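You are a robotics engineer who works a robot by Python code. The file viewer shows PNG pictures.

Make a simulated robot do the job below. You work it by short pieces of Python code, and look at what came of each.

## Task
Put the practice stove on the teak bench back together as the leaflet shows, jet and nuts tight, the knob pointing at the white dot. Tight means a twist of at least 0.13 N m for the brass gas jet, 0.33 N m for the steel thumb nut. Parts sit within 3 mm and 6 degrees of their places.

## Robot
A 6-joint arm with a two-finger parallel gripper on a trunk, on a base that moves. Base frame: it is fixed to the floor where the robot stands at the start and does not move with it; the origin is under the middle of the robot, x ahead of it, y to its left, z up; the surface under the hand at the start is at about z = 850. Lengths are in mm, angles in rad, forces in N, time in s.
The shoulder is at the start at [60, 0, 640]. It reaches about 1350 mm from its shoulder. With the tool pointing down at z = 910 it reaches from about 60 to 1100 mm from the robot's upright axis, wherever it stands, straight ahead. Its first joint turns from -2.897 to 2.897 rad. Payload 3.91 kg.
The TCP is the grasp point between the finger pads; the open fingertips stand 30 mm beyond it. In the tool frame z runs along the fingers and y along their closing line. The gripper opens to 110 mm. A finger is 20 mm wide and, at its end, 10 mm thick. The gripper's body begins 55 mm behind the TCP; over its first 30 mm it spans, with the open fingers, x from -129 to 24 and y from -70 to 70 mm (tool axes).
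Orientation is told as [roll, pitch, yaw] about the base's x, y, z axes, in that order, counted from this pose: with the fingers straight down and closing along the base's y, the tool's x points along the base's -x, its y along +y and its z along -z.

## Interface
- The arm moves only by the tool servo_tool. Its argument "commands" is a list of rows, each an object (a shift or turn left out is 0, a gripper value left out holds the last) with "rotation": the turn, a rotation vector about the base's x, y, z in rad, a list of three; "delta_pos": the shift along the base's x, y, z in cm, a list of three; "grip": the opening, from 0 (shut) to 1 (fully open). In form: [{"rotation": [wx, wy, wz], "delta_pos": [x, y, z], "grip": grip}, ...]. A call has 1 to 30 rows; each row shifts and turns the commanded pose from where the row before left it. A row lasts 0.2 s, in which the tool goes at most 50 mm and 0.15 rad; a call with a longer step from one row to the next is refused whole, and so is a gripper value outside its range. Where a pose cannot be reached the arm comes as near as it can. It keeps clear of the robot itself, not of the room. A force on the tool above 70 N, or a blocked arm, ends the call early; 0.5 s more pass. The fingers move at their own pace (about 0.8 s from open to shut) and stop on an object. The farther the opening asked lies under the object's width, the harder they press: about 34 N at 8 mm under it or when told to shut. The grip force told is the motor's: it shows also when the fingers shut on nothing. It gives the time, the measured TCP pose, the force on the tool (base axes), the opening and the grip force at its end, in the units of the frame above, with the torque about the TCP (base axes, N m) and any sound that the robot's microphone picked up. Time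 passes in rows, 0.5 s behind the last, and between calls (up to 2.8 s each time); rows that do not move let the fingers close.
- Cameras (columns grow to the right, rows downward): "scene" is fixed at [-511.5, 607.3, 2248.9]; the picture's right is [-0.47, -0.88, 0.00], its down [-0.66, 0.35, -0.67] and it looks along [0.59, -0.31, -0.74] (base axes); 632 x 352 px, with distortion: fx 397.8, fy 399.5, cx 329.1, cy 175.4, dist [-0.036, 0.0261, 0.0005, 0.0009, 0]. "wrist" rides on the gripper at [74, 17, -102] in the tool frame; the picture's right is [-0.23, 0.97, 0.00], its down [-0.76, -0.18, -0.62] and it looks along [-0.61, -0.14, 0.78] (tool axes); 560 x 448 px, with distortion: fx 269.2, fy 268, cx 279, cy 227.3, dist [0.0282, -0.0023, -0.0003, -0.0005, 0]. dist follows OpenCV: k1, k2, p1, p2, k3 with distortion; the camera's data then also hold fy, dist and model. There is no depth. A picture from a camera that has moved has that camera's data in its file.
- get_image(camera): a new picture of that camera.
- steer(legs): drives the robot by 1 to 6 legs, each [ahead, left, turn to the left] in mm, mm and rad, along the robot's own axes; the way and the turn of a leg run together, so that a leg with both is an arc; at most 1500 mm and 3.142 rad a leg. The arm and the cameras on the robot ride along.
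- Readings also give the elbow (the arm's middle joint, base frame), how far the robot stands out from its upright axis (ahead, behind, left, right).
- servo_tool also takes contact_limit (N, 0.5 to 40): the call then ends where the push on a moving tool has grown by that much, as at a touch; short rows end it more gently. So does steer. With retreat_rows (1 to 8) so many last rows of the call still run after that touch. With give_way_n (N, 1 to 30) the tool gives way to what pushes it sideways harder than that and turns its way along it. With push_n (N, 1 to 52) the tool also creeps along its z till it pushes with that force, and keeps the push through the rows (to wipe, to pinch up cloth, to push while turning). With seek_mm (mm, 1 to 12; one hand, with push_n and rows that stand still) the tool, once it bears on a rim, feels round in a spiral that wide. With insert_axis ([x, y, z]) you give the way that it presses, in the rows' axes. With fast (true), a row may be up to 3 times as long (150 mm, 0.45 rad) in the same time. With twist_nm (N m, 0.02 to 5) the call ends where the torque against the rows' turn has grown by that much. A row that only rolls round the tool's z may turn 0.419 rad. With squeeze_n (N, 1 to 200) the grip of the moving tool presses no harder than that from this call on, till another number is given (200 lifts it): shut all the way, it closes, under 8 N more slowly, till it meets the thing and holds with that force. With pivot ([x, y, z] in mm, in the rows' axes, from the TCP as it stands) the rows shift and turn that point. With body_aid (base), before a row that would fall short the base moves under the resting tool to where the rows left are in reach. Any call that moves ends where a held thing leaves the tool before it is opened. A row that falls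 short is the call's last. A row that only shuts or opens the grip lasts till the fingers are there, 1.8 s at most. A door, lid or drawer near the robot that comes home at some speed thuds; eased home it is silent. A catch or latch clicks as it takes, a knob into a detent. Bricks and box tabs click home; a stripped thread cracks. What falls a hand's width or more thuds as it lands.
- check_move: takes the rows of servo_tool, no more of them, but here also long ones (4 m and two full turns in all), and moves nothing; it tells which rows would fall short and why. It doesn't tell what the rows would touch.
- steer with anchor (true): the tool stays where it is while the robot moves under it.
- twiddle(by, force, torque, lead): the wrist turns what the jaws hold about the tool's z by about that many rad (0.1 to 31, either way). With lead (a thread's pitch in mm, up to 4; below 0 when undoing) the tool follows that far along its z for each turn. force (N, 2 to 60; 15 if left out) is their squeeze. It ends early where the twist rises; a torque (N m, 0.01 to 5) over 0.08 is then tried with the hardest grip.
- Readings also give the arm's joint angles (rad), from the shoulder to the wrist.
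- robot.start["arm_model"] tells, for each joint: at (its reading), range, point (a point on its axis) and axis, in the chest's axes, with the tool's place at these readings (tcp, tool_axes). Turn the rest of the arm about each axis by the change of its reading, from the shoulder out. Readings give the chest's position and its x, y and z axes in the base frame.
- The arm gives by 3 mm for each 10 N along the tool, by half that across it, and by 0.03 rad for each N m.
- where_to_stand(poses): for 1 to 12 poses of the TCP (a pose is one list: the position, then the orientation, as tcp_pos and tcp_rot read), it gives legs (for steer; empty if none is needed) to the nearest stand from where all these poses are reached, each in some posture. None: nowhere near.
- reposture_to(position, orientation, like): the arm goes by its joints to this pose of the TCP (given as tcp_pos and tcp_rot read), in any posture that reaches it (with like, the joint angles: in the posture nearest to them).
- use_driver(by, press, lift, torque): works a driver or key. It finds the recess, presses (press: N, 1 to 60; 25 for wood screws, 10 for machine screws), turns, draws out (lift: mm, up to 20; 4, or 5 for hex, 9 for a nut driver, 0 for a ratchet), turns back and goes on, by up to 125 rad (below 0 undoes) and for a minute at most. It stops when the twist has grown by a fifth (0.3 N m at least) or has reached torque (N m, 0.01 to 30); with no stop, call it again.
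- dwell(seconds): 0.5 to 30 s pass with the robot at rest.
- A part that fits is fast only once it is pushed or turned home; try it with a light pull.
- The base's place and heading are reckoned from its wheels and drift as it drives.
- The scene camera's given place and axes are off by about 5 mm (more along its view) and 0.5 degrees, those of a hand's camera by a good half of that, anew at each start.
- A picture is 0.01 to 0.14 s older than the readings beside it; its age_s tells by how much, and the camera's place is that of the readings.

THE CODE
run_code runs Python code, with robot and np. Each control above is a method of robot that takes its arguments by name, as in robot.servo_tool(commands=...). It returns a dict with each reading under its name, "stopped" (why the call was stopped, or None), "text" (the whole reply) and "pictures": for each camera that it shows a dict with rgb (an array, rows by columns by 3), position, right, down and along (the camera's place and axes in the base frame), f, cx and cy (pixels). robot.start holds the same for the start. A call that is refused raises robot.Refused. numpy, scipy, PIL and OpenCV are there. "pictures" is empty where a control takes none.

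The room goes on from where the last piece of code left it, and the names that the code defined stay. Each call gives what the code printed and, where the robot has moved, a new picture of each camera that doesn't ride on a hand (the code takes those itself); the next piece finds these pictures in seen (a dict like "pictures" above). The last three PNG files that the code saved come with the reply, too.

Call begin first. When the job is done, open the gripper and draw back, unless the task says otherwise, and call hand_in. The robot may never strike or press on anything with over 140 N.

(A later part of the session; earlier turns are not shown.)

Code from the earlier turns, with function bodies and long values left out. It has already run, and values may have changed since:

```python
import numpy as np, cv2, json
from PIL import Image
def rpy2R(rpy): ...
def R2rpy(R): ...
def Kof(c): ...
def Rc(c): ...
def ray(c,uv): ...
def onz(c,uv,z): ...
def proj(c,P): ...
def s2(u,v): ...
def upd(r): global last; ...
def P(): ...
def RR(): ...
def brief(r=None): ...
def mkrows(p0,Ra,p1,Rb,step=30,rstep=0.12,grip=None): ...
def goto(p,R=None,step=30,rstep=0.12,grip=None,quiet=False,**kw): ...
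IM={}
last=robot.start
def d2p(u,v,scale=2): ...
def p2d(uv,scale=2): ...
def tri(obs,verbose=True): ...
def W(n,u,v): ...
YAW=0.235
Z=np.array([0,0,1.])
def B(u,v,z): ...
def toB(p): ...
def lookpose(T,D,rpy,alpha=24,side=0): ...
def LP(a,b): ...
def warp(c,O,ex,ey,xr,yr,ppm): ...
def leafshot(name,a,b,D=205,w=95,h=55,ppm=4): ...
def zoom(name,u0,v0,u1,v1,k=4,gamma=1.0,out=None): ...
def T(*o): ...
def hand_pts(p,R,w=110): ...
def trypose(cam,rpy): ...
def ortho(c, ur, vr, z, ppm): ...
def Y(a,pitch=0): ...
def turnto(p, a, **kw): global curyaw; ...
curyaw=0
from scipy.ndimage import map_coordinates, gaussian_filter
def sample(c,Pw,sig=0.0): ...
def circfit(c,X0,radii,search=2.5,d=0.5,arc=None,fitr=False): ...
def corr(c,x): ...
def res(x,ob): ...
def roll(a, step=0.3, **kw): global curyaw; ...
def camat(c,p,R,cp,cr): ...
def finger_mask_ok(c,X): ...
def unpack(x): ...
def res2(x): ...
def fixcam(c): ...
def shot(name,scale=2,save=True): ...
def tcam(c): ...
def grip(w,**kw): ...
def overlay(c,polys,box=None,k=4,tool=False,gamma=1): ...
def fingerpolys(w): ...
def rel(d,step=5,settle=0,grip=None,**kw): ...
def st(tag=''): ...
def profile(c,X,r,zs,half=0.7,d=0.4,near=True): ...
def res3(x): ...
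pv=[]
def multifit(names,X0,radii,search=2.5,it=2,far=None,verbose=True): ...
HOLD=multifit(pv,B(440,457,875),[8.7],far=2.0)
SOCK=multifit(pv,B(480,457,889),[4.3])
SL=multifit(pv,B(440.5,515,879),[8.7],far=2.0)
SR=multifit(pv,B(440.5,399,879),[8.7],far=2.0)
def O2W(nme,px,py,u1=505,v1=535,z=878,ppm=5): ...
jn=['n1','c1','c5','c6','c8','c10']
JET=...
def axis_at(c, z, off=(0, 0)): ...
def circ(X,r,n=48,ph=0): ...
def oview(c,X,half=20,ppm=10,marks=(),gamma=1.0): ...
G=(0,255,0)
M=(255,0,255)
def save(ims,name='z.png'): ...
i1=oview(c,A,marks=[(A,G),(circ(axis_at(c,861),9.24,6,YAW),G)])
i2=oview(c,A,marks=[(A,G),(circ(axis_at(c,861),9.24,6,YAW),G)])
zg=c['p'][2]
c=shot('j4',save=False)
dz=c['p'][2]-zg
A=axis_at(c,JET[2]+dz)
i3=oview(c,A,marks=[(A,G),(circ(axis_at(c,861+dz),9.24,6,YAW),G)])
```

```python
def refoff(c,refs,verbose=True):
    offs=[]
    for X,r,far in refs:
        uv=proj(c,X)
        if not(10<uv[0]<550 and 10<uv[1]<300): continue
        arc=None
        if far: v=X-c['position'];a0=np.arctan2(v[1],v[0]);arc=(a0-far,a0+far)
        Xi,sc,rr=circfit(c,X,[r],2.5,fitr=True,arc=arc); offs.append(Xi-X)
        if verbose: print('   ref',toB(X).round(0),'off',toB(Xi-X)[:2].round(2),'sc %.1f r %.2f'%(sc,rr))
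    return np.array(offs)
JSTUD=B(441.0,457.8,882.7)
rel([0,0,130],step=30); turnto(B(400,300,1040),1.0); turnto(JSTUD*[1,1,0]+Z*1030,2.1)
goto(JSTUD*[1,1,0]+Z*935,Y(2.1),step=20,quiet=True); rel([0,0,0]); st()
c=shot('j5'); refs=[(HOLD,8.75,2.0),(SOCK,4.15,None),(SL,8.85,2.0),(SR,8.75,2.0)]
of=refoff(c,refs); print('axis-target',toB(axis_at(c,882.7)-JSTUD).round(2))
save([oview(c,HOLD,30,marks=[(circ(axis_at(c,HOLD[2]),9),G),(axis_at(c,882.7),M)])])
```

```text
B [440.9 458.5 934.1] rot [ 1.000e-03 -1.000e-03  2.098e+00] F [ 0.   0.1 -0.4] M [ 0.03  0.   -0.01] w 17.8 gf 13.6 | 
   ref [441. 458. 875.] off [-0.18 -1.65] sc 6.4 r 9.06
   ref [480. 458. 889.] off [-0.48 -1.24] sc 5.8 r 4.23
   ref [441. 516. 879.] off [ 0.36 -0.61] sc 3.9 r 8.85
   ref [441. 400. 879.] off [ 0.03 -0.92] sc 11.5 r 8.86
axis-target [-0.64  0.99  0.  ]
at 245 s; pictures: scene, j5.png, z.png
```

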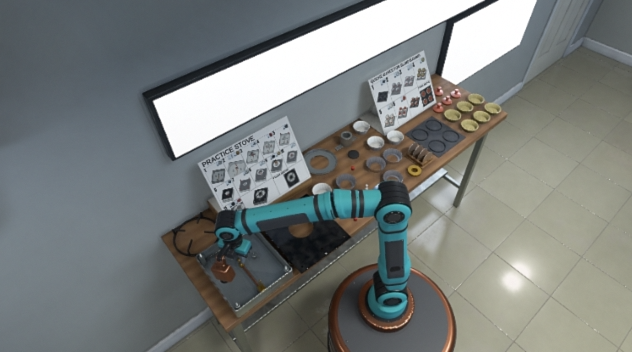

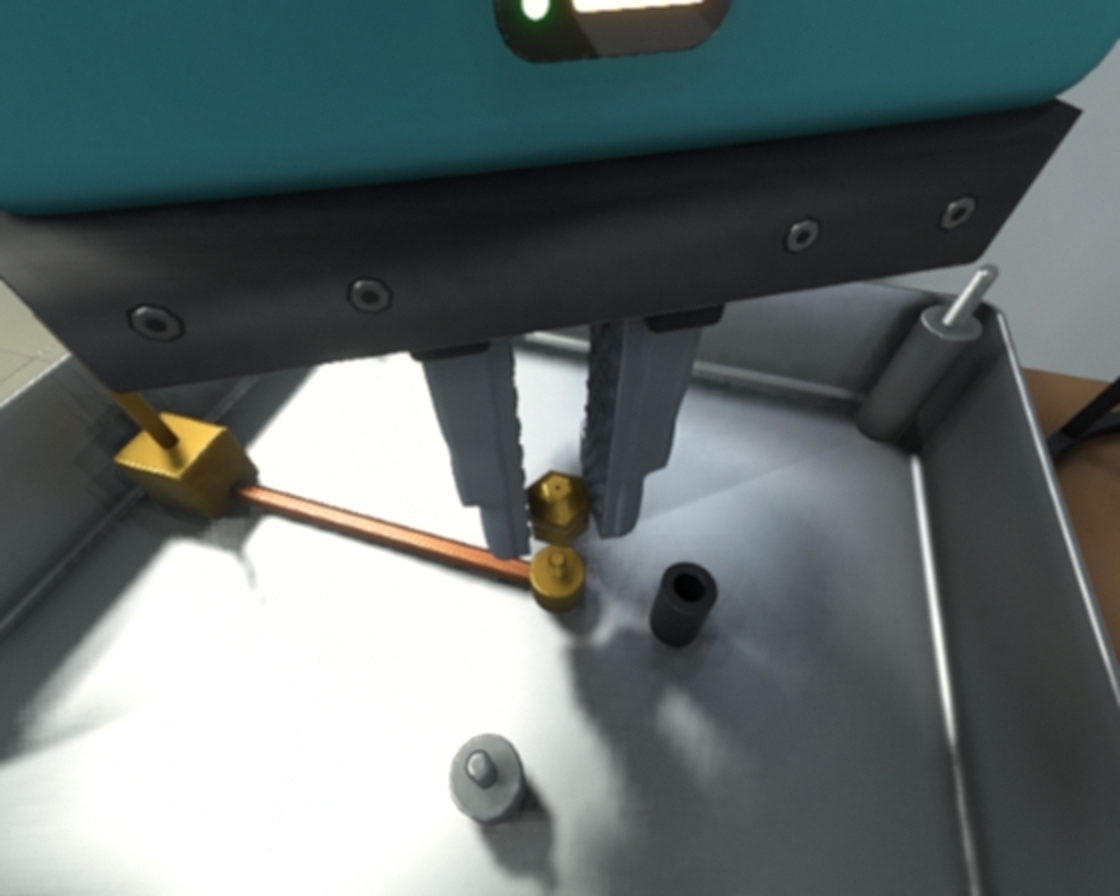

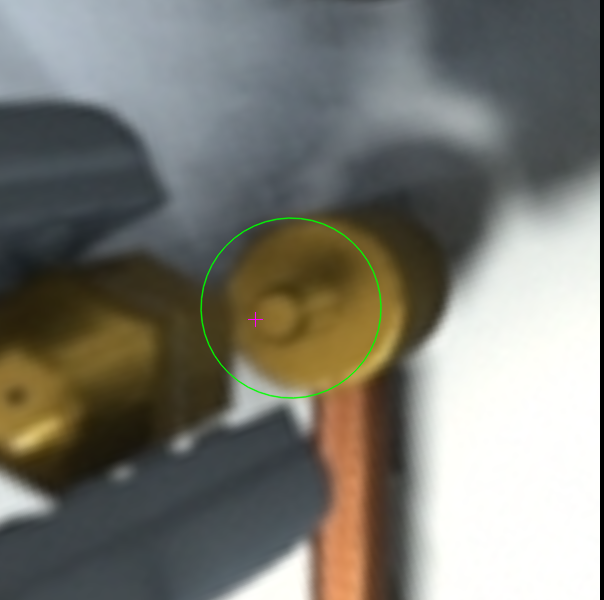

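```python
def fitpose(c,refs,verbose=True,apply=True):
    A=[];b=[]
    for X,r,far in refs:
        uv=proj(c,X)
        if not(10<uv[0]<550 and 10<uv[1]<300): continue
        v=X-c['position'];a0=np.arctan2(v[1],v[0]);arc=(a0-far,a0+far) if far else None
        Xi,sc=circfit(c,X,[r],2.5,arc=arc); t=v[:2]/-v[2]; o_=(Xi-X)[:2]
        if verbose: print('   ref',toB(X).round(0),'off',toB(Xi-X)[:2].round(2),'sc %.1f'%sc)
        if sc<4.5: continue
        A+=[np.array([1,0,t[0]])/.25,np.array([0,1,t[1]])/.25]; b+=list(-o_/.25)
    A+=list(np.eye(3)/0.7); b+=[0,0,0]
    d=np.linalg.lstsq(np.array(A),np.array(b),rcond=None)[0]
    if verbose: print('   pose corr',toB(d).round(2))
    if apply: c['position']=c['position']+d; c['p']=c['p']+d
    return d
fitpose(c,refs); e=axis_at(c,882.7)-JSTUD; print(toB(e).round(2))
rel(-e+[0,0,-10],step=4,settle=1); st()
c=shot('j6',save=False); fitpose(c,[refs[1],refs[3]]); e=axis_at(c,882.7)-JSTUD; print(toB(e).round(2),c['p'][2])
save([oview(c,HOLD,30,marks=[(circ(axis_at(c,HOLD[2]),9),G),(axis_at(c,882.7),M)])])
```

```text
ref [441. 458. 875.] off [-0.59 -1.64] sc 6.3
   ref [480. 458. 889.] off [-0.48 -1.26] sc 5.7
   ref [441. 516. 879.] off [ 0.36 -0.6 ] sc 3.9
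   ref [441. 400. 879.] off [-0.07 -0.82] sc 11.4
   pose corr [0.41 0.92 0.81]
[-0.23  1.91  0.  ]
 B [441.6 458.4 924.8] rot [ 3.000e-03 -1.000e-03  2.098e+00] F [ 0.3 -0.3  0. ] M [-0.   -0.02  0.  ] w 17.8 gf 13.7 | 
   ref [480. 458. 889.] off [0.34 0.37] sc 5.2
   ref [441. 400. 879.] off [0.23 0.37] sc 11.2
   pose corr [-0.27 -0.32 -0.1 ]
[ 0.14 -0.87  0.  ] 925.0995835615192
at 246 s; pictures: scene, z.png
```

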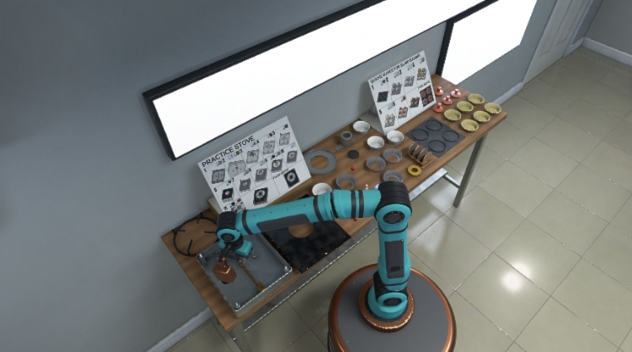

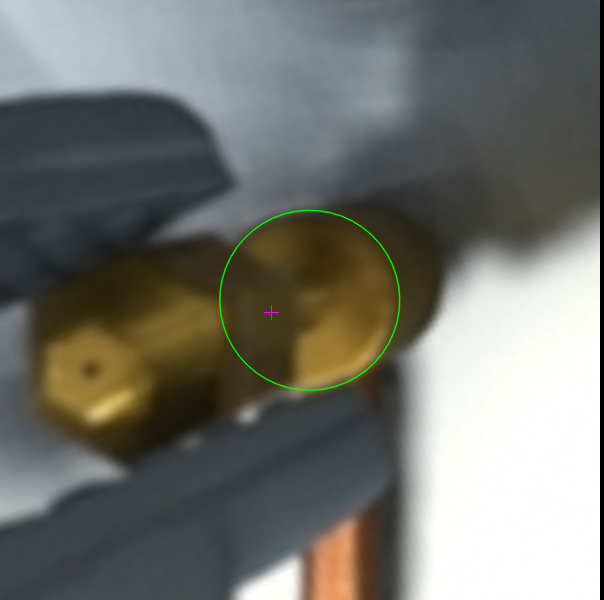

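```python
rel(B(-0.25,0.8,-6.5),step=3,settle=1); st()
c=shot('j7',save=False); fitpose(c,[refs[1],refs[3]]); e=axis_at(c,882.7,(0.4,0))-JSTUD; print(toB(e).round(2),c['p'][2])
if np.linalg.norm(e)<0.8:
    rel([0,0,-12],step=0.7,contact_limit=2.5); st('touch')
    c=shot('j8',save=False); fitpose(c,[refs[1],refs[3]]); e=axis_at(c,882.7,(0.4,0))-JSTUD; print(toB(e).round(2),c['p'][2])
save([overlay(c,[],(400,380,760,680),6)])
```

```text
B [440.8 457.9 919. ] rot [ 1.000e-03 -1.000e-03  2.098e+00] F [ 0.2 -0.1  0. ] M [ 0.01 -0.01  0.01] w 17.8 gf 13.6 | 
   ref [480. 458. 889.] off [-0.44 -0.  ] sc 4.9
   ref [441. 400. 879.] off [-0.61  0.06] sc 11.4
   pose corr [ 0.49 -0.01 -0.04]
[ 0.5  -0.46  0.  ] 918.6547081222291
touch B [441.8 459.9 916.5] rot [ 1.000e-03 -1.000e-03  2.098e+00] F [0.4 0.3 0.1] M [ 0.04 -0.02  0.  ] w 17.8 gf 13.8 | stopped in row 6: the force on the tool changed by as much as was aske
   ref [480. 458. 889.] off [0.21 0.77] sc 5.3
   ref [441. 400. 879.] off [0.12 0.84] sc 10.3
   pose corr [-0.16 -0.72 -0.1 ]
[0.91 0.27 0.  ] 916.4187922581121
at 249 s; pictures: scene, z.png
```

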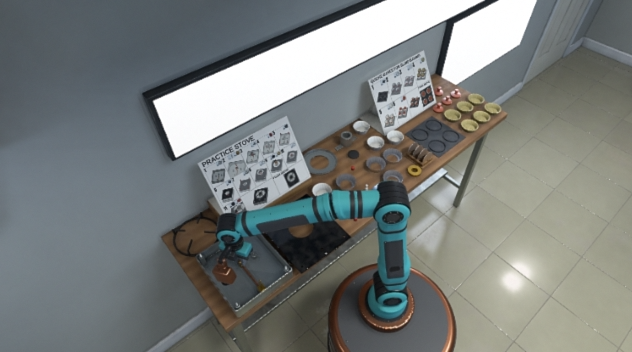

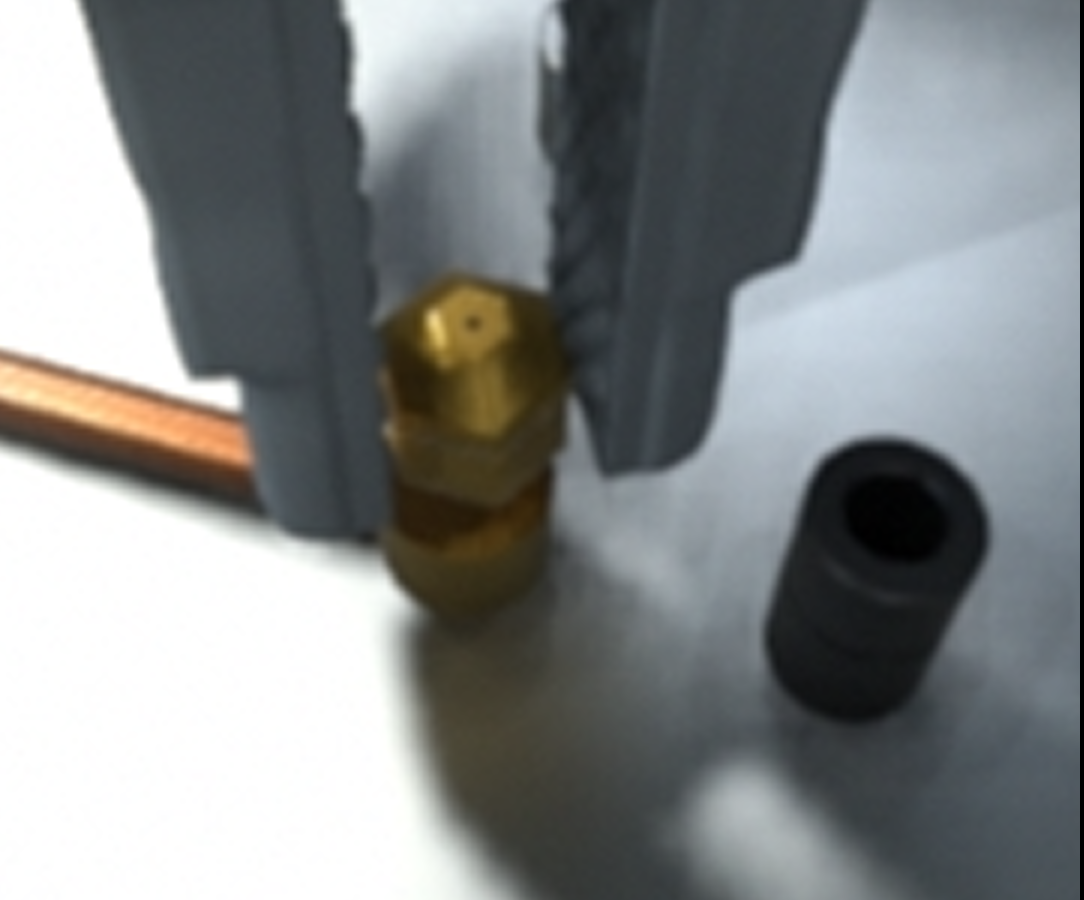

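```python
rel(B(-0.8,-0.2,0.3),settle=1)
upd(robot.servo_tool(commands=[{'delta_pos':[0,0,0]}]*8,push_n=4)); st('push'); print(last['text'].split('\n')[-1])
def check(tag,rf,tgt,off=(0,0)):
    c=shot('k',save=False); fitpose(c,rf,verbose=False); e=axis_at(c,tgt[2],off)-tgt; print('   ',tag,'err',toB(e)[:2].round(2),'z %.2f'%c['p'][2]); return c,e
c,e=check('',[refs[1],refs[3]],JSTUD); ims=[overlay(c,[],(440,400,680,660),6)]
for i in range(2):
    roll(-2.094,step=0.2,push_n=4,twist_nm=0.12); st('turn'); print(last['text'].split('\n')[-1])
    c,e=check('',refs[1:],JSTUD); ims.append(overlay(c,[],(440,400,680,660),6))
    if last['stopped']: break
save(ims)
```

```text
push B [440.7 458.2 911.5] rot [1.000e-03 0.000e+00 2.098e+00] F [ 1.5 -2.8  3.6] M [-0.07 -0.    0.  ] w 17.8 gf 13.4 | 
chest axes: [[1.0, -0.0001, -0.0019], [0.0001, 1.0, -0.0017], [0.0019, 0.0017, 1.0]]
     err [ 0.85 -1.17] z 909.94
turn B [441.2 458.1 911.1] rot [-0.005  0.005  0.008] F [ 1.3 -3.1  3.5] M [-0.04 -0.    0.  ] w 17.8 gf 13.7 | 
chest axes: [[1.0, 0.0, -0.002], [0.0, 1.0, -0.0017], [0.002, 0.0017, 1.0]]
     err [ 0.23 -0.04] z 911.25
turn B [439.7 457.7 910.9] rot [-1.000e-03 -1.000e-03 -2.093e+00] F [ 0.2 -3.4  3.7] M [ 0.01 -0.04  0.03] w 17.8 gf 13.8 | 
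chest axes: [[1.0, 0.0, -0.0019], [0.0, 1.0, -0.0016], [0.0019, 0.0016, 1.0]]
     err [-0.15  0.24] z 911.45
at 257 s; pictures: scene
```

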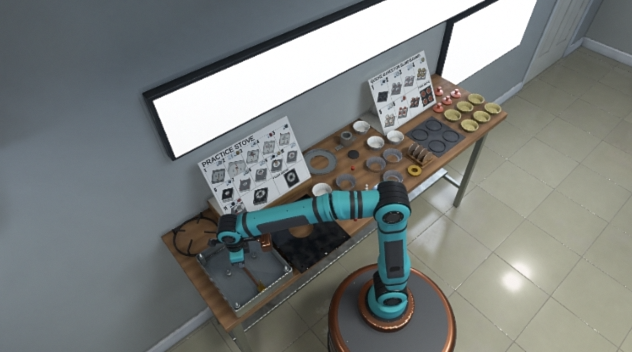

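View /workdir/runs/start0/z.png

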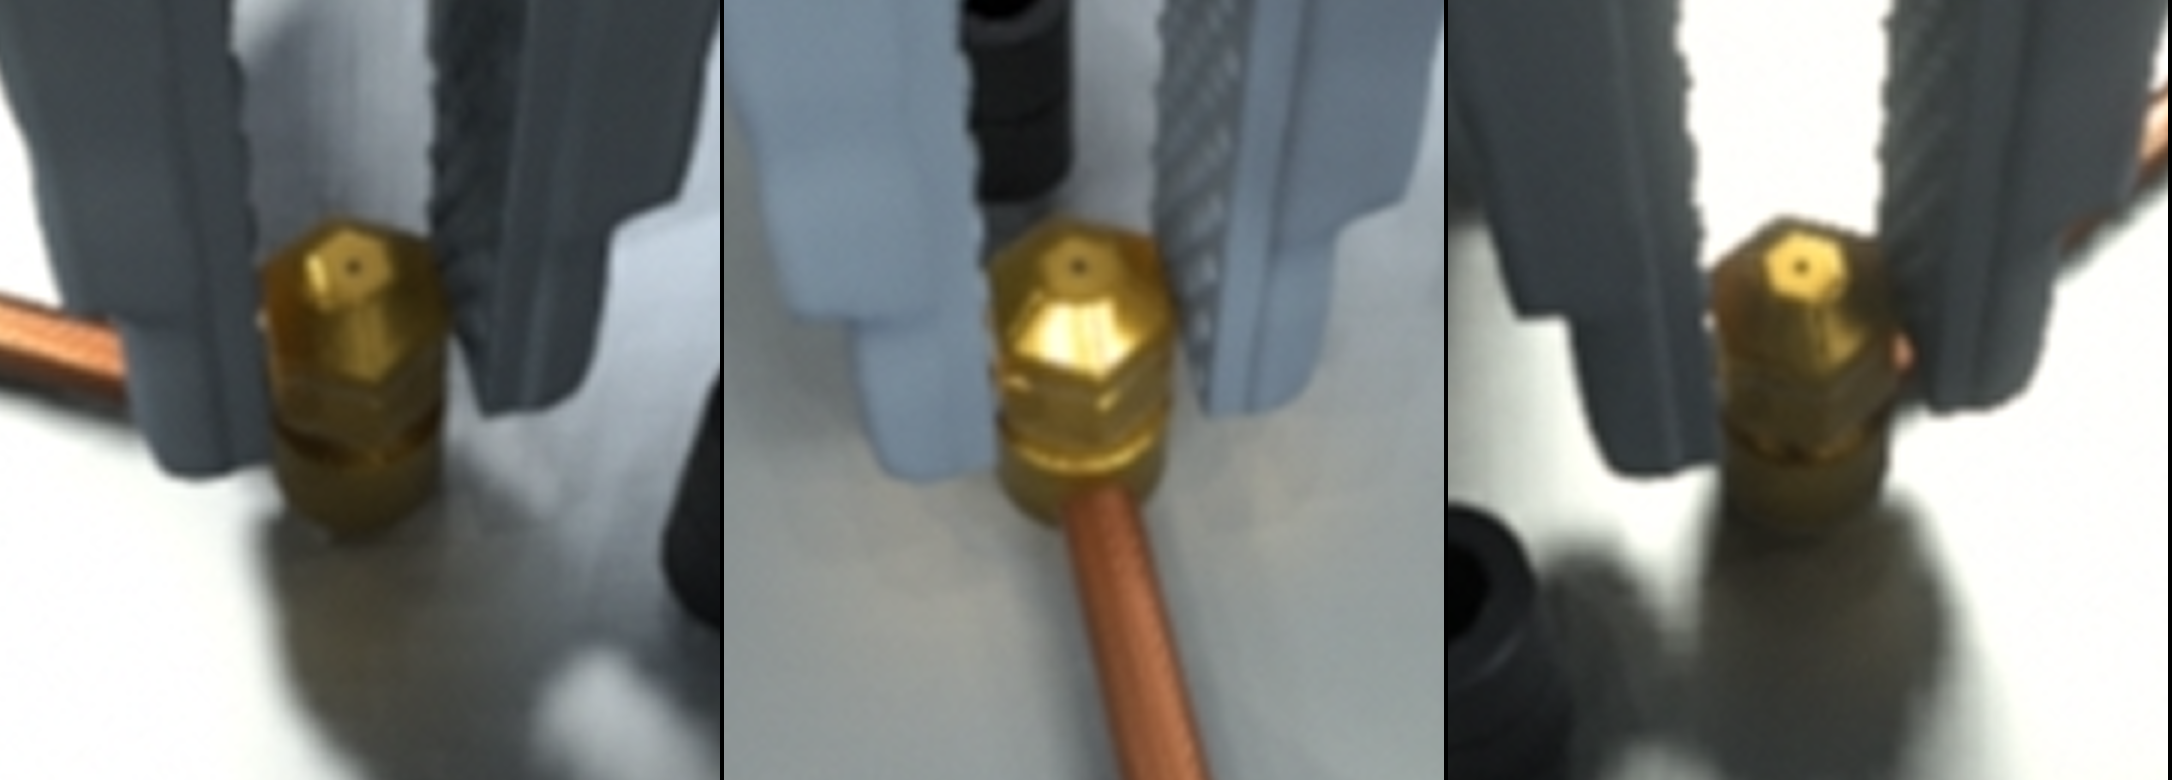

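```python
def stroke(a_hi,a_lo,wopen,sq,push,twist,rf=None,tgt=None,step=0.25):
    grip(wopen); 
    roll(a_hi-curyaw,step=0.4)
    if rf is not None:
        c,e=check('open',rf,tgt)
        if np.linalg.norm(e)>0.8: rel(-e*0.8,settle=1)
    grip(0,squeeze_n=sq); st('shut')
    y0=curyaw; roll(a_lo-curyaw,step=step,push_n=push,twist_nm=twist); st('turned %.2f'%(curyaw-y0))
    return last['stopped']
rel(B(0,-0.6,0.8),settle=1); st()
for i in range(2):
    s_=stroke(3.142,-2.094,26,15,3,0.09)
    c,e=check('',refs[1:],JSTUD)
    if s_: break
save([overlay(c,[],(440,400,680,660),6)])
```

```text
B [439.7 457.7 910.9] rot [-1.000e-03 -1.000e-03 -2.093e+00] F [ 0.3 -2.9  0.5] M [ 0.01  0.02 -0.04] w 17.8 gf 13.6 | 
shut B [440.6 457.8 911.4] rot [-5.000e-03 -1.000e-03 -3.139e+00] F [ 1.4  3.6 -0.1] M [ 0.06 -0.04  0.  ] w 17.6 gf 13.0 | 
turned -5.24 B [440.4 458.1 908.5] rot [-2.000e-03  5.000e-03 -2.095e+00] F [1.5 2.9 3.7] M [ 0.07 -0.03  0.03] w 17.4 gf 13.4 | 
     err [ 0.01 -0.02] z 908.95
shut B [441.1 458.1 907.4] rot [-5.000e-03 -2.000e-03 -3.148e+00] F [ 0.3  4.4 -1.4] M [ 0.04 -0.07 -0.01] w 17.7 gf 13.2 | 
turned -5.24 B [441.4 457.9 906.6] rot [-0.003  0.006 -2.101] F [1.  3.5 3.7] M [ 0.09 -0.06  0.05] w 17.3 gf 13.7 | 
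     err [0.02 0.11] z 907.25
at 278 s; pictures: scene, z.png
```

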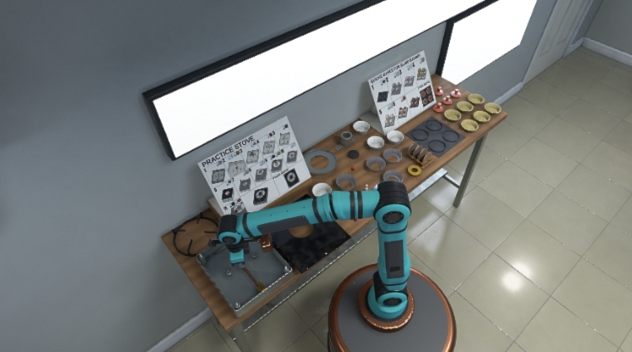

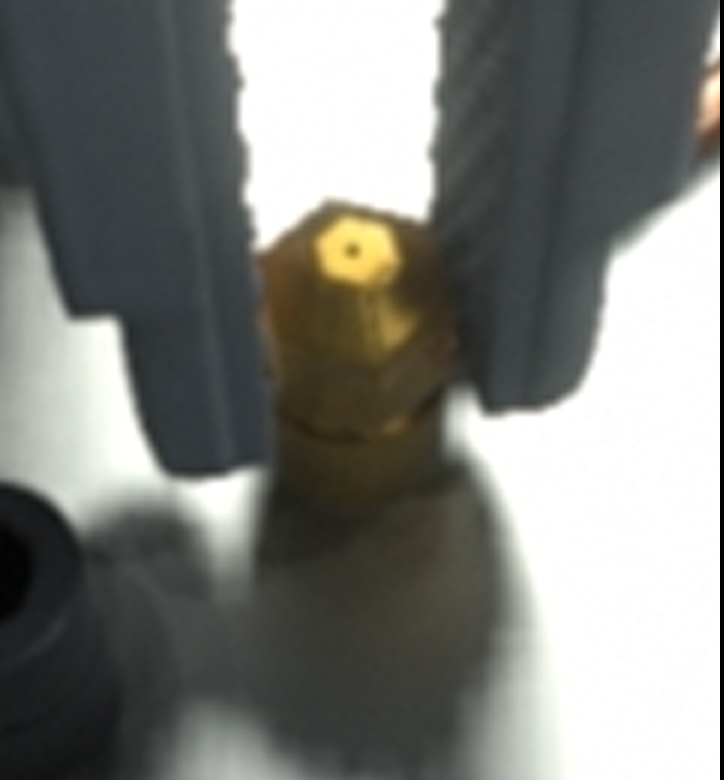

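```python
def stroke(a_hi,a_lo,wopen,sq,push,twist,zt,rf=None,tgt=None,step=0.25):
    grip(wopen); rel([0,0,zt-P()[2]+2])
    roll(a_hi-curyaw,step=0.4)
    e=np.zeros(3);z=P()[2]
    if rf is not None:
        c,e=check('open',rf,tgt); z=c['p'][2]
    rel(-e*0.7+Z*(zt-z),settle=1)
    grip(0,squeeze_n=sq); st('shut')
    y0=curyaw; roll(a_lo-curyaw,step=step,push_n=push,twist_nm=twist); st('turned %.2f'%(curyaw-y0))
    return last['stopped']
def apexz(c):
    zs=np.arange(886,903,0.1); Xs=np.array([JSTUD*[1,1,0]+Z*z for z in zs]); side=np.cross(Z,JSTUD-c['position']); side/=np.linalg.norm(side)
    best=None
    for dy in np.arange(-1,1.01,0.2):
        I=sample(c,Xs+side*dy).sum(-1); s_=I-gaussian_filter(I,15); k=np.argmin(s_)
        if best is None or s_[k]<best[0]: best=(s_[k],zs[k],dy)
    return np.round(best,2)
print(apexz(c))
for i in range(3):
    s_=stroke(3.142,-2.094,26,15,3,0.09,909.3-0.6*i,refs[1:],JSTUD)
    c,e=check('',refs[1:],JSTUD); print(apexz(c))
    if s_: break
save([overlay(c,[],(440,400,680,660),6)])
```

```text
[-183.46  899.1    -1.  ]
    open err [-0.53 -1.7 ] z 909.29
shut B [440.9 458.1 910.7] rot [ 0.000e+00  1.000e-03 -3.142e+00] F [ 1.7 -2.6  1. ] M [-0.01 -0.05  0.01] w 17.7 gf 13.0 | 
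turned -4.09 B [440.5 457.7 908.7] rot [-0.007  0.003 -0.943] F [-2.1 -0.2  1.4] M [ 0.    0.05 -0.07] w 17.6 gf 13.7 | stopped in row 18: the torque grew by the amount asked; the commanded 
     err [0.25 0.2 ] z 908.16
[-4.033e+01  8.882e+02 -6.000e-01]
at 289 s; pictures: scene, z.png
```

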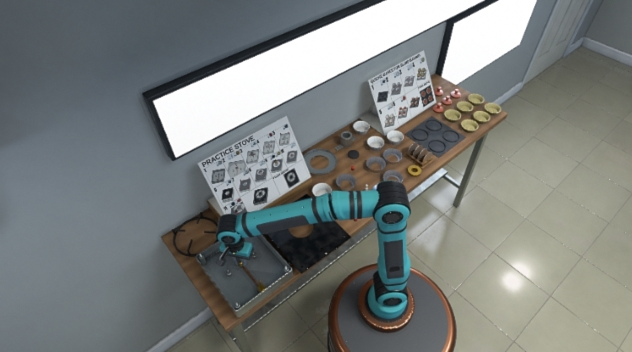

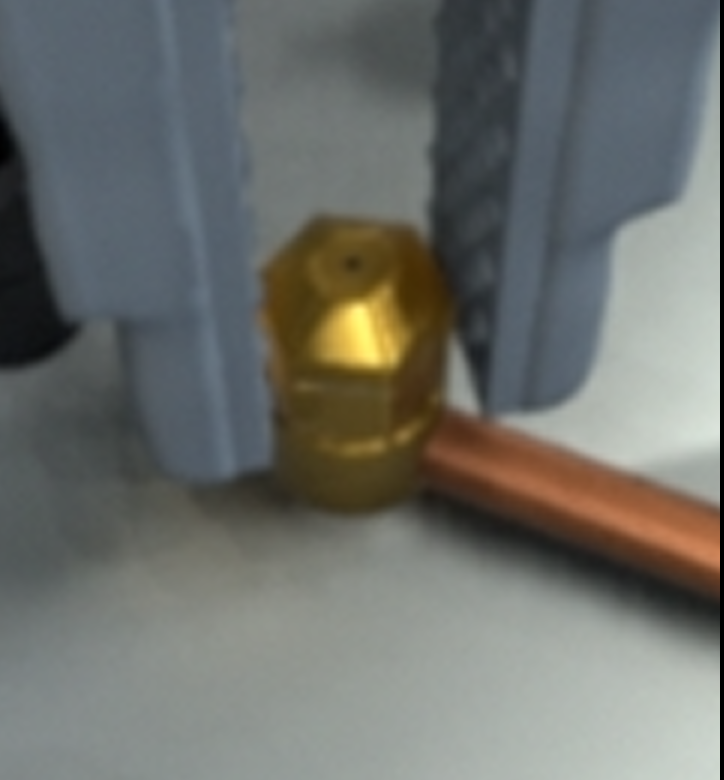

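```python
def meanM(n=3):
    Ms=[]
    for i in range(n):
        upd(robot.dwell(seconds=0.5)); Ms.append(last['moment'][2])
    return np.mean(Ms)
print(last['text'].split('\n')[-1])
grip(24); print('zero',meanM(4)); grip(0,squeeze_n=30); st('shut')
y0=curyaw
for i in range(25):
    roll(-0.03,step=0.015); m=last['moment'][2]; print('%.3f'%(curyaw-y0),m,last['width'],last['force'])
    if m>0.17:
        m=meanM(2); print('  mean',m)
        if m>0.17: break
```

```text
stopped in row 18: the torque grew by the amount asked; the commanded pose is now the measured one
zero -0.0025000000000000005
shut B [440.9 457.2 909.1] rot [-0.005  0.005 -0.941] F [ 1.5 -1.8  0.8] M [-0.03  0.03  0.01] w 17.0 gf 27.2 | 
-0.022 0.14 17.0 [1.5, -2.8, 1.9]
-0.050 0.13 17.0 [-0.3, -1.1, 0.9]
-0.079 0.13 16.8 [1.4, -1.6, 1.9]
-0.108 0.15 16.8 [-1.3, -1.1, 0.5]
-0.139 0.11 16.7 [-0.9, 0.4, 0.3]
-0.169 0.13 16.7 [-2.6, -1.1, 0.9]
-0.201 0.1 16.7 [-1.1, 0.0, 1.2]
-0.231 0.13 16.7 [-1.8, -1.9, 1.4]
-0.259 0.1 16.6 [-1.3, -0.7, 1.8]
-0.287 0.15 16.7 [-1.6, -0.9, 1.6]
-0.317 0.19 16.7 [-0.2, -2.1, 1.6]
  mean 0.13
-0.344 0.23 16.7 [2.1, -2.4, 1.1]
  mean 0.185
at 304 s; pictures: scene
```

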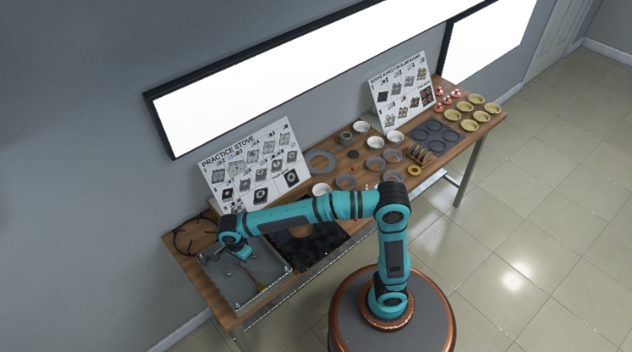

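```python
c0=c; c=shot('k2',save=False)
ims=[oview(cc,JSTUD*[1,1,0]+Z*888,15,16,gamma=0.7) for cc in (c0,c)]
print(meanM(4))
for i in range(3):
    roll(-0.02,step=0.01); print('%.3f'%(curyaw-y0),last['moment'][2],last['width'],meanM(3))
    if last['moment'][2]>0.2: break
c=shot('k3',save=False); ims.append(oview(c,JSTUD*[1,1,0]+Z*888,15,16,gamma=0.7)); save(ims)
```

```text
0.1225
-0.368 0.18 16.7 0.14666666666666664
-0.389 0.22 16.7 0.15333333333333335
-0.406 0.2 16.7 0.14333333333333334
at 313 s; pictures: scene, z.png
```

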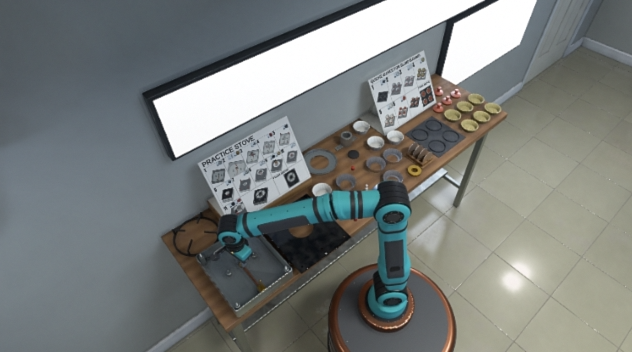

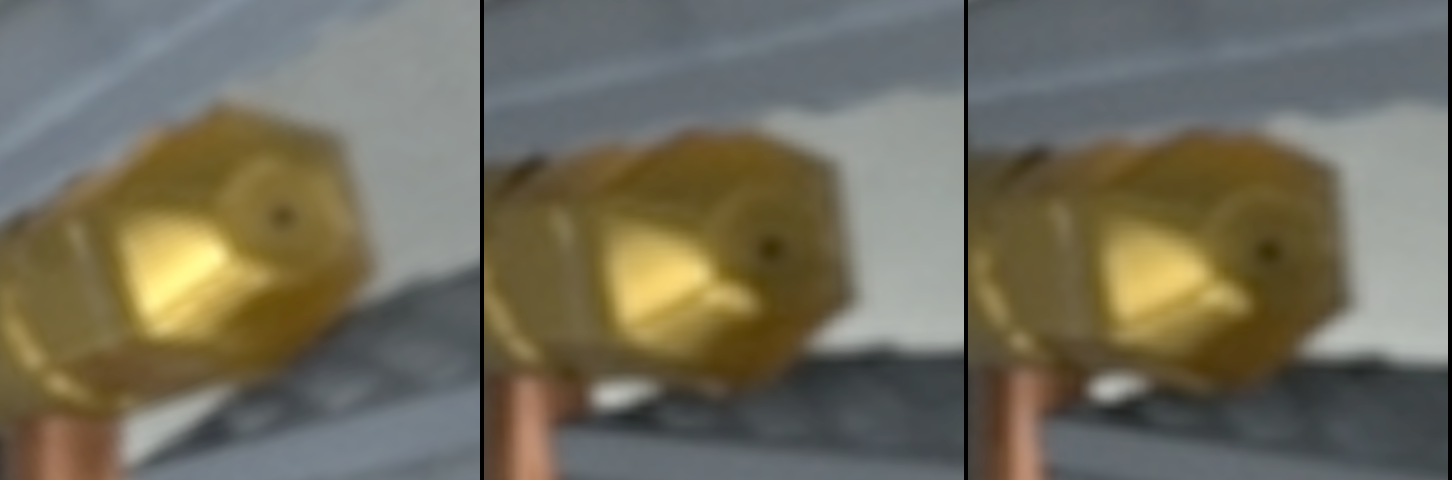

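```python
grip(24,squeeze_n=200); roll(0.42,step=0.2); c,e=check('',refs[1:],JSTUD); i0=oview(c,JSTUD*[1,1,0]+Z*888,15,16,gamma=0.7)
rel(-e*0.7+Z*(908.3-c['p'][2]),settle=1)
r=upd(robot.twiddle(by=1.0,force=30,torque=0.2,lead=0.8)); print(r['text'])
```

```text
err [-0.72 -1.11] z 908.98
clock: 330.9
tcp_pos: [322.3, 549.3, 909.4]
tcp_rot: [-0.009, -0.002, -1.135]
force: [0.5, 0.4, -0.1]
mean force: [-0.52, -0.08, 0.32]
moment: [0.03, 0.0, 0.01]
width: 27.9
gripper_force: 0.1
joint angles: [-1.124, 0.038, 0.0, 1.827, 0.005, 1.281, 2.257]
elbow: [92.4, 60.7, 1232.3]
robot x, y, heading: [2.3, 0.3, 0.002]
stands out: [423.0, 305.0, 646.0, 305.0]
chest position: [60.7, 1.5, 638.8]
chest axes: [[1.0, 0.0, -0.0019], [0.0, 1.0, -0.002], [0.0019, 0.002, 1.0]]
fingers rolled: 0.297
strokes: 2
stopped: the twist at the wrist rose to the torque asked for
at 331 s; pictures: scene
```

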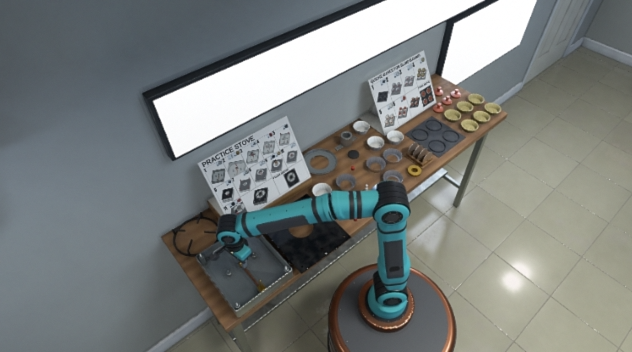

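```python
curyaw=last['tcp_rot'][2]-YAW
c=shot('k4',save=False); i1=oview(c,JSTUD*[1,1,0]+Z*888,15,16,gamma=0.7)
rel([0,0,50],step=15); goto(B(440,490,950),Y(-1.57,-0.45),grip=0.6); c=shot('k5',save=False)
uv=p2d(proj(c,JSTUD)).astype(int); i2=overlay(c,[circ(HOLD,9),circ(HOLD+Z*17.4,0.5)],(uv[0]-70,uv[1]-70,uv[0]+70,uv[1]+70),8)
save([i0,i1,i2])
goto(B(440,457,1040),Y(-1.0),quiet=True); curyaw=-1.0
print('ign tip');IG=T(('p3',947,512),('g4',486,657),('o2',967,628),('o1',589,713),('q2',792,803))
```

```text
t 333.7 pos [315.2, 579.9, 950.2] rot [0.006, -0.447, -1.335] F [0.0, 1.4, 0.0] M [-0.02, -0.01, 0.01] w 65.8 gf 0.1 stop None {}
ign tip
[ 383.5 -163.   920.1] [[-1.8, -1.1], [-3.2, -0.5], [0.1, -0.9], [1.9, 3.5], [7.3, 5.2]]
at 335 s; pictures: scene, z.png
```

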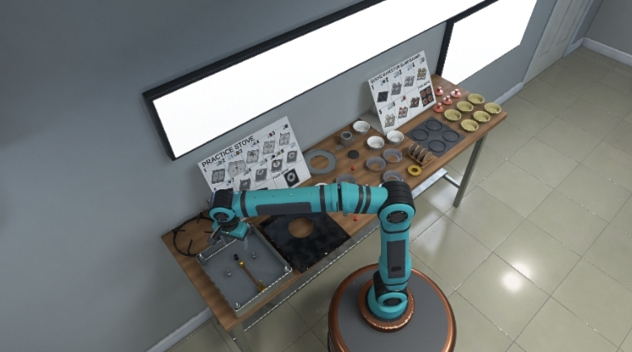

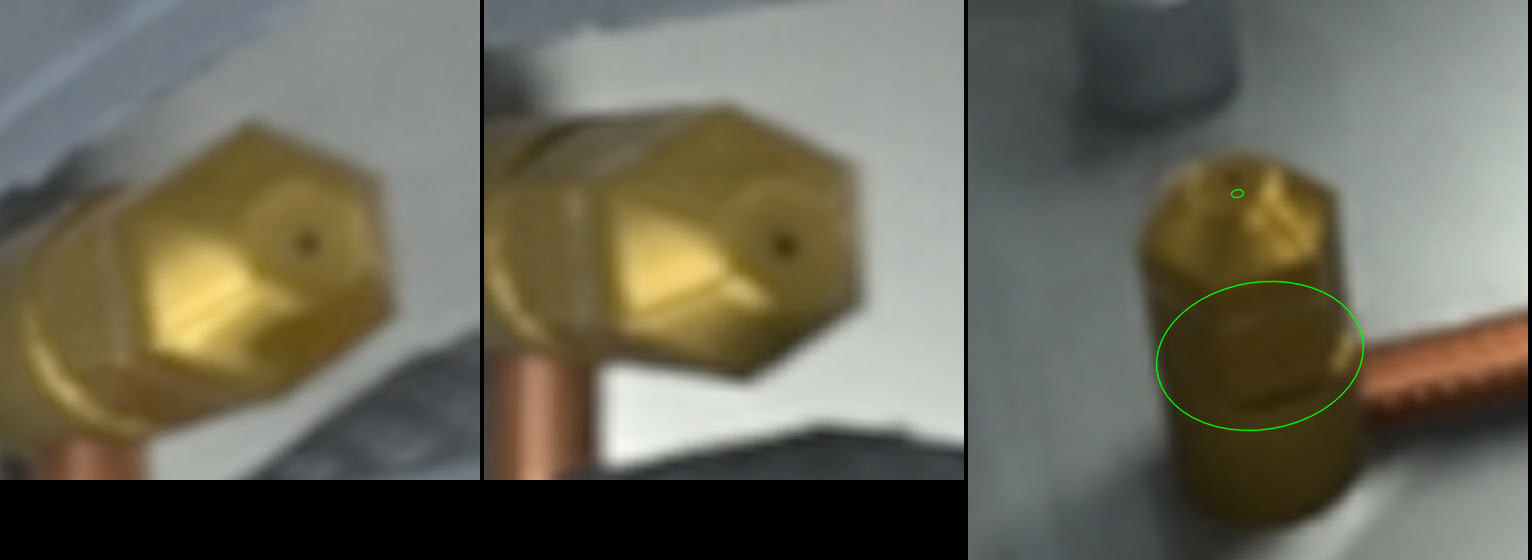

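```python
turnto(B(383,-163,1040),0,grip=1.0)
ims=[];ig=[]
for i,(a,pt,z) in enumerate([(0,-0.5,950),(1.57,-0.5,950),(-1.57,-0.5,950),(-1.57,0,975)]):
    turnto(B(383,-163,1010),a)
    R=Y(a,pt); T0=B(383,-163,905); p=T0-R[:,2]*70 if pt else B(383,-163,z)
    goto(p,R,quiet=True); upd(robot.dwell(seconds=0.5)); c=shot(f'i{i}',save=False); ig.append(f'i{i}'); st()
    uv=p2d(proj(c,B(383,-163,890))).astype(int); ims.append(overlay(c,[],(uv[0]-60,uv[1]-110,uv[0]+60,uv[1]+110),8))
    goto(B(383,-163,1010),Y(a),quiet=True)
save(ims)
```

```text
B [ 349.5 -162.1  965.9] rot [-0.009 -0.498  0.006] F [-0.   0.4 -1. ] M [ 0.02  0.03 -0.02] w 109.7 gf 0.2 | 
 B [ 382.9 -197.3  967.4] rot [ 0.004 -0.503  1.567] F [ 0.5 -1.2  0.2] M [-0.02 -0.01 -0.01] w 109.7 gf 0.1 | 
 B [ 384.3 -130.1  967.1] rot [-0.004 -0.505 -1.57 ] F [0.3 0.8 0.6] M [0.02 0.01 0.04] w 109.7 gf 0.0 | 
 B [ 383.6 -163.4  974.5] rot [-1.000e-03  2.000e-03 -1.568e+00] F [ 0.   0.9 -0.6] M [ 0.01 -0.03  0.02] w 109.7 gf 0.1 |
at 363 s; pictures: scene, z.png
```

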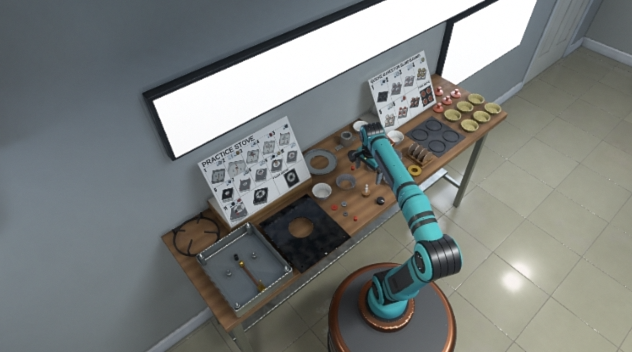

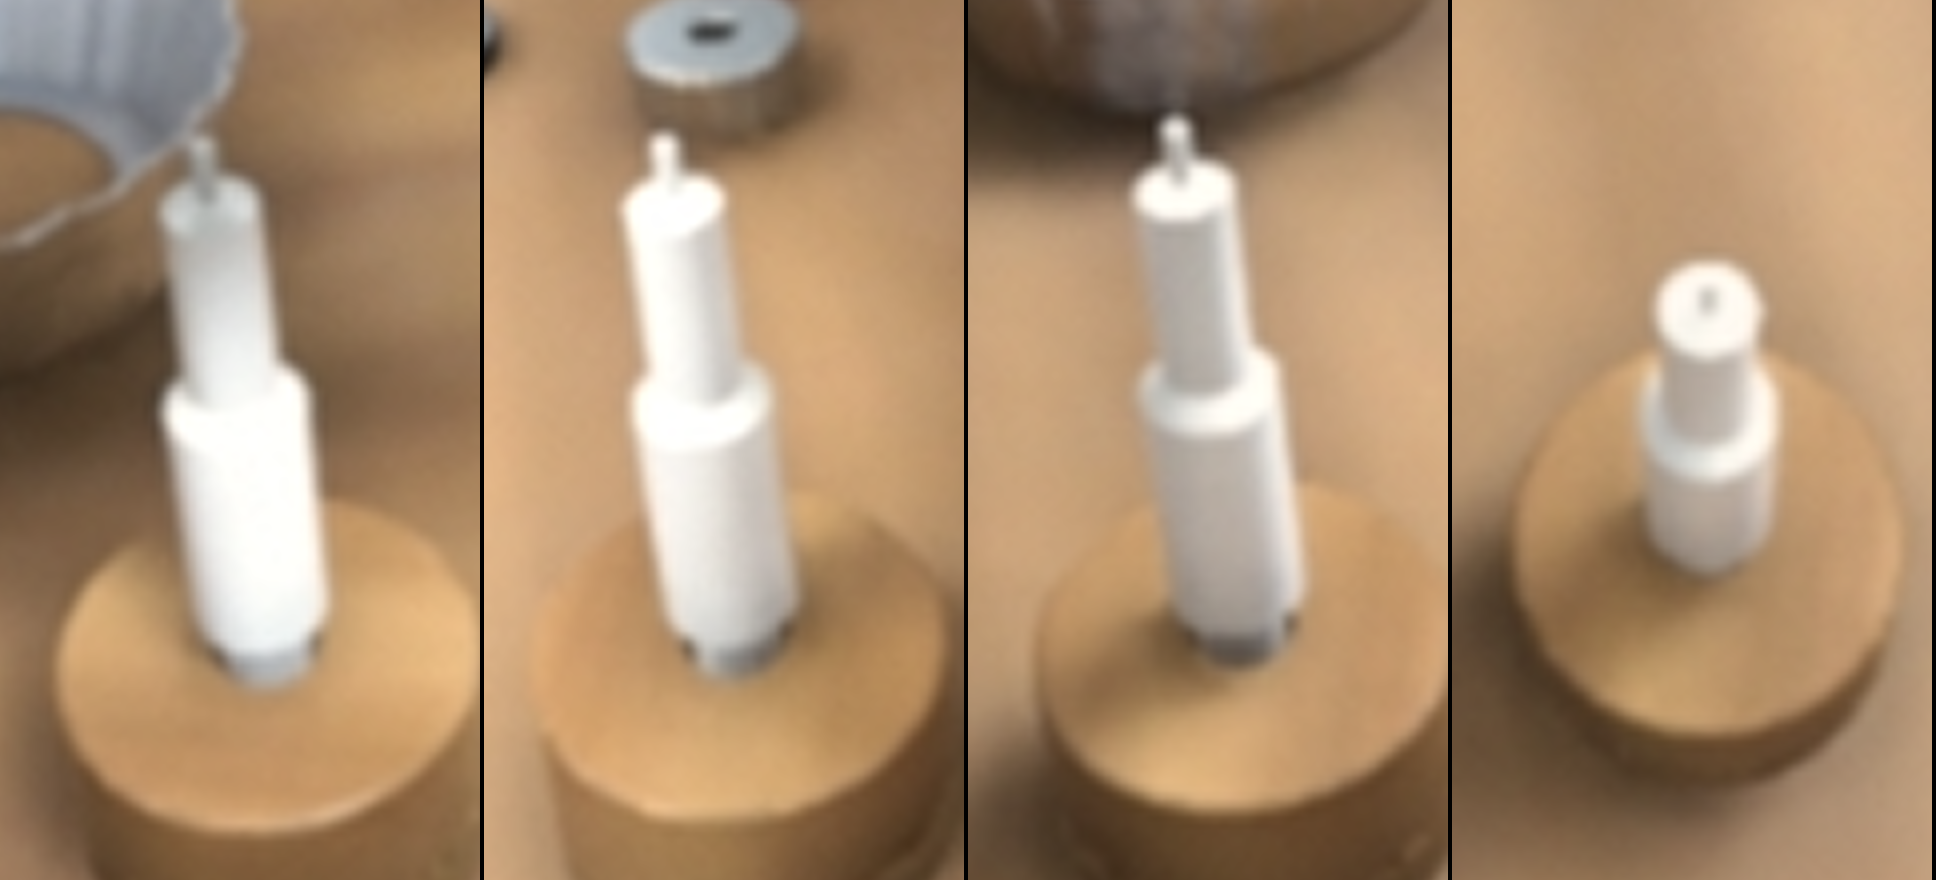

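```python
def crop2p(c,X,hw,hh,k,px,py):
    uv=p2d(proj(c,X)).astype(int); u0=(uv[0]-hw)*k//2; v0=(uv[1]-hh)*k//2
    return (c,d2p(u0+px,v0+py,k))
def tc(lst): 
    X=tri([crop2p(IM[f'i{i}'],B(383,-163,890),60,110,8,px-484*i,py) for i,(px,py) in enumerate(lst)],False); print(toB(X).round(2)); return X
IGtop=tc([(210,204),(675,205),(1185,188),(1707,309)])
IGsh=tc([(236,403),(702,400),(1210,387),(1709,412)])
IGst=tc([(268,655),(740,648),(1243,637),(1707,540)])
print('dia',[round(w/8*np.linalg.norm(X-IM['i1']['position'])/269,1) for w,X in((100,IGtop),(138,IGsh),(410,IGst))])
c=IM['i0']
save([overlay(IM[k],[circ(IGtop,3.7),circ(IGsh,5.5),circ(IGsh*[1,1,0]+Z*872,5.5),circ(IGst,20),circ(IGst*[1,1,0]+Z*850.2,20)],tuple(np.r_[p2d(proj(IM[k],B(383,-163,880)))-[80,130],p2d(proj(IM[k],B(383,-163,880)))+[80,130]].astype(int)),6) for k in ig])
```

```text
[ 381.97 -163.04  915.6 ]
[ 381.88 -163.02  895.45]
[ 382.01 -162.81  867.17]
dia [np.float64(8.4), np.float64(12.4), np.float64(40.4)]
at 363 s; pictures: z.png
```

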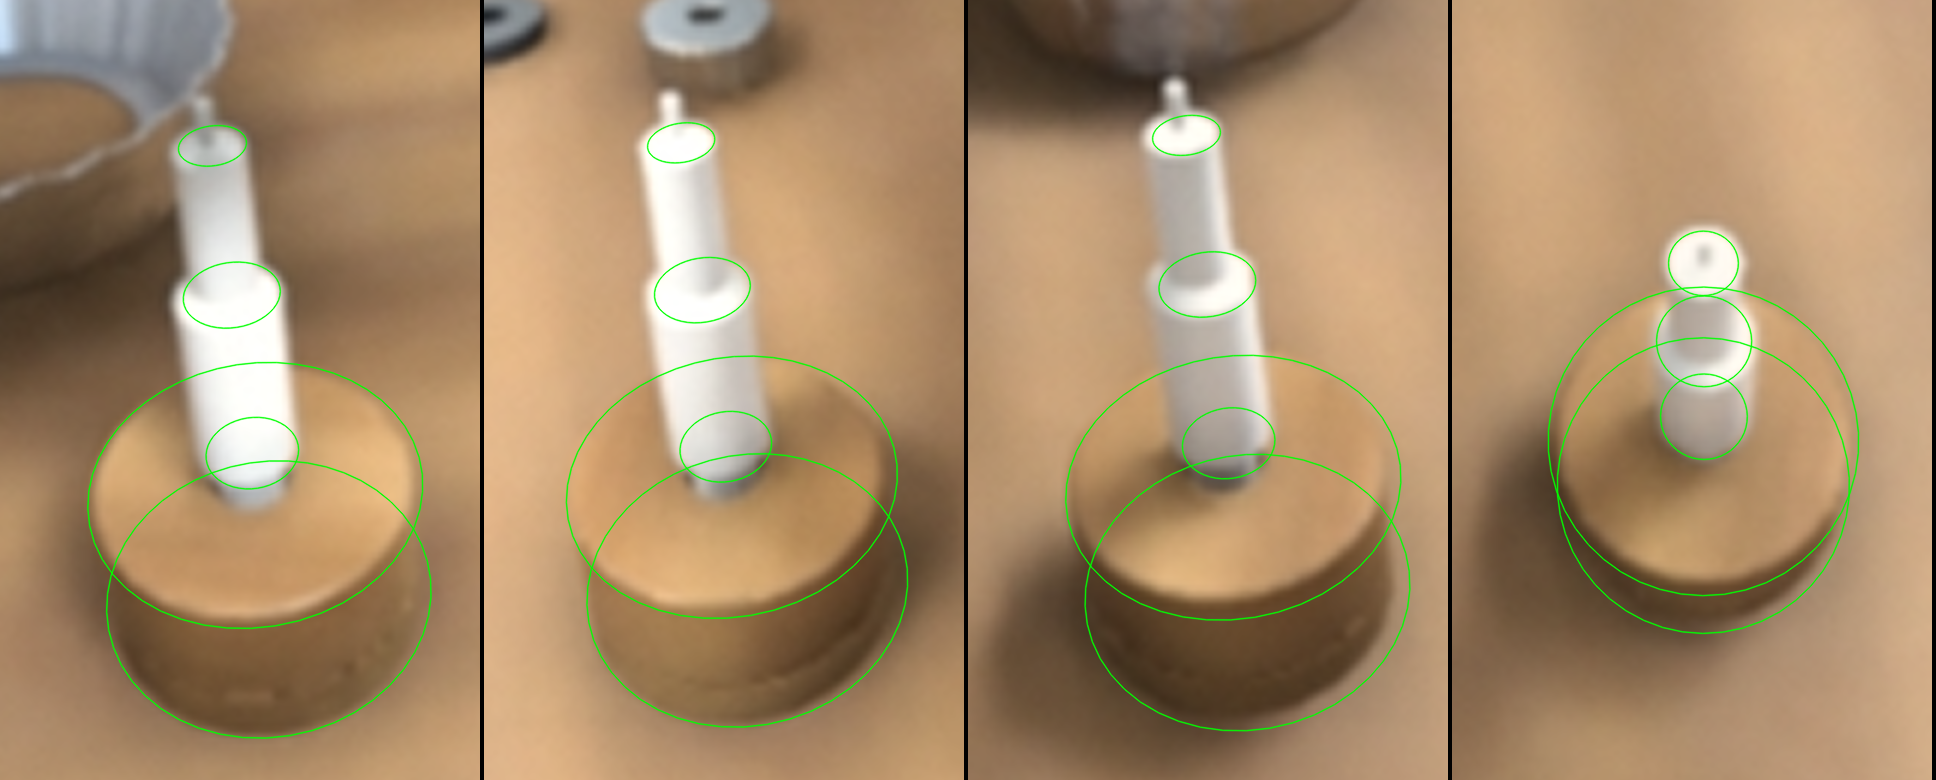

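```python
IGX=B(382,-163,0)
goto(IGX+Z*960,Y(-1.57),grip=26/110,quiet=True); goto(IGX+Z*930,Y(-1.57),step=8,quiet=True); rel([0,0,0]); st()
c=shot('i5',save=False); X,sc=circfit(c,IGtop,[4.0],2.5); e=axis_at(c,IGtop[2])-X; print(toB(e).round(2),sc)
ims=[oview(c,IGtop,15,12,marks=[(circ(X,4),M),(axis_at(c,IGtop[2]),G)])]
rel(-e+Z*(907.5-c['p'][2]),step=5,settle=1,contact_limit=4); st()
c=shot('i6',save=False); X,sc=circfit(c,IGtop,[4.0],2.5); e=axis_at(c,IGtop[2])-X; print(toB(e).round(2),sc,c['p'][2])
ims+=[oview(c,IGtop,15,12,marks=[(circ(X,4),M),(axis_at(c,IGtop[2]),G)])]
save(ims)
```

```text
B [ 381.8 -164.4  928.6] rot [-0.002  0.003 -1.569] F [-0.2  0.3  0.4] M [-0.01  0.    0.01] w 26.1 gf 0.1 | 
[ 0.47 -1.06  0.  ] 5.554537854612964
 B [ 383.2 -163.   908.9] rot [-0.002  0.003 -1.569] F [-0.5 -0.6  0.4] M [-0.02  0.03  0.01] w 26.1 gf 0.1 | 
[0.92 0.28 0.  ] 5.3287690314368374 908.446907270166
at 367 s; pictures: scene, z.png
```

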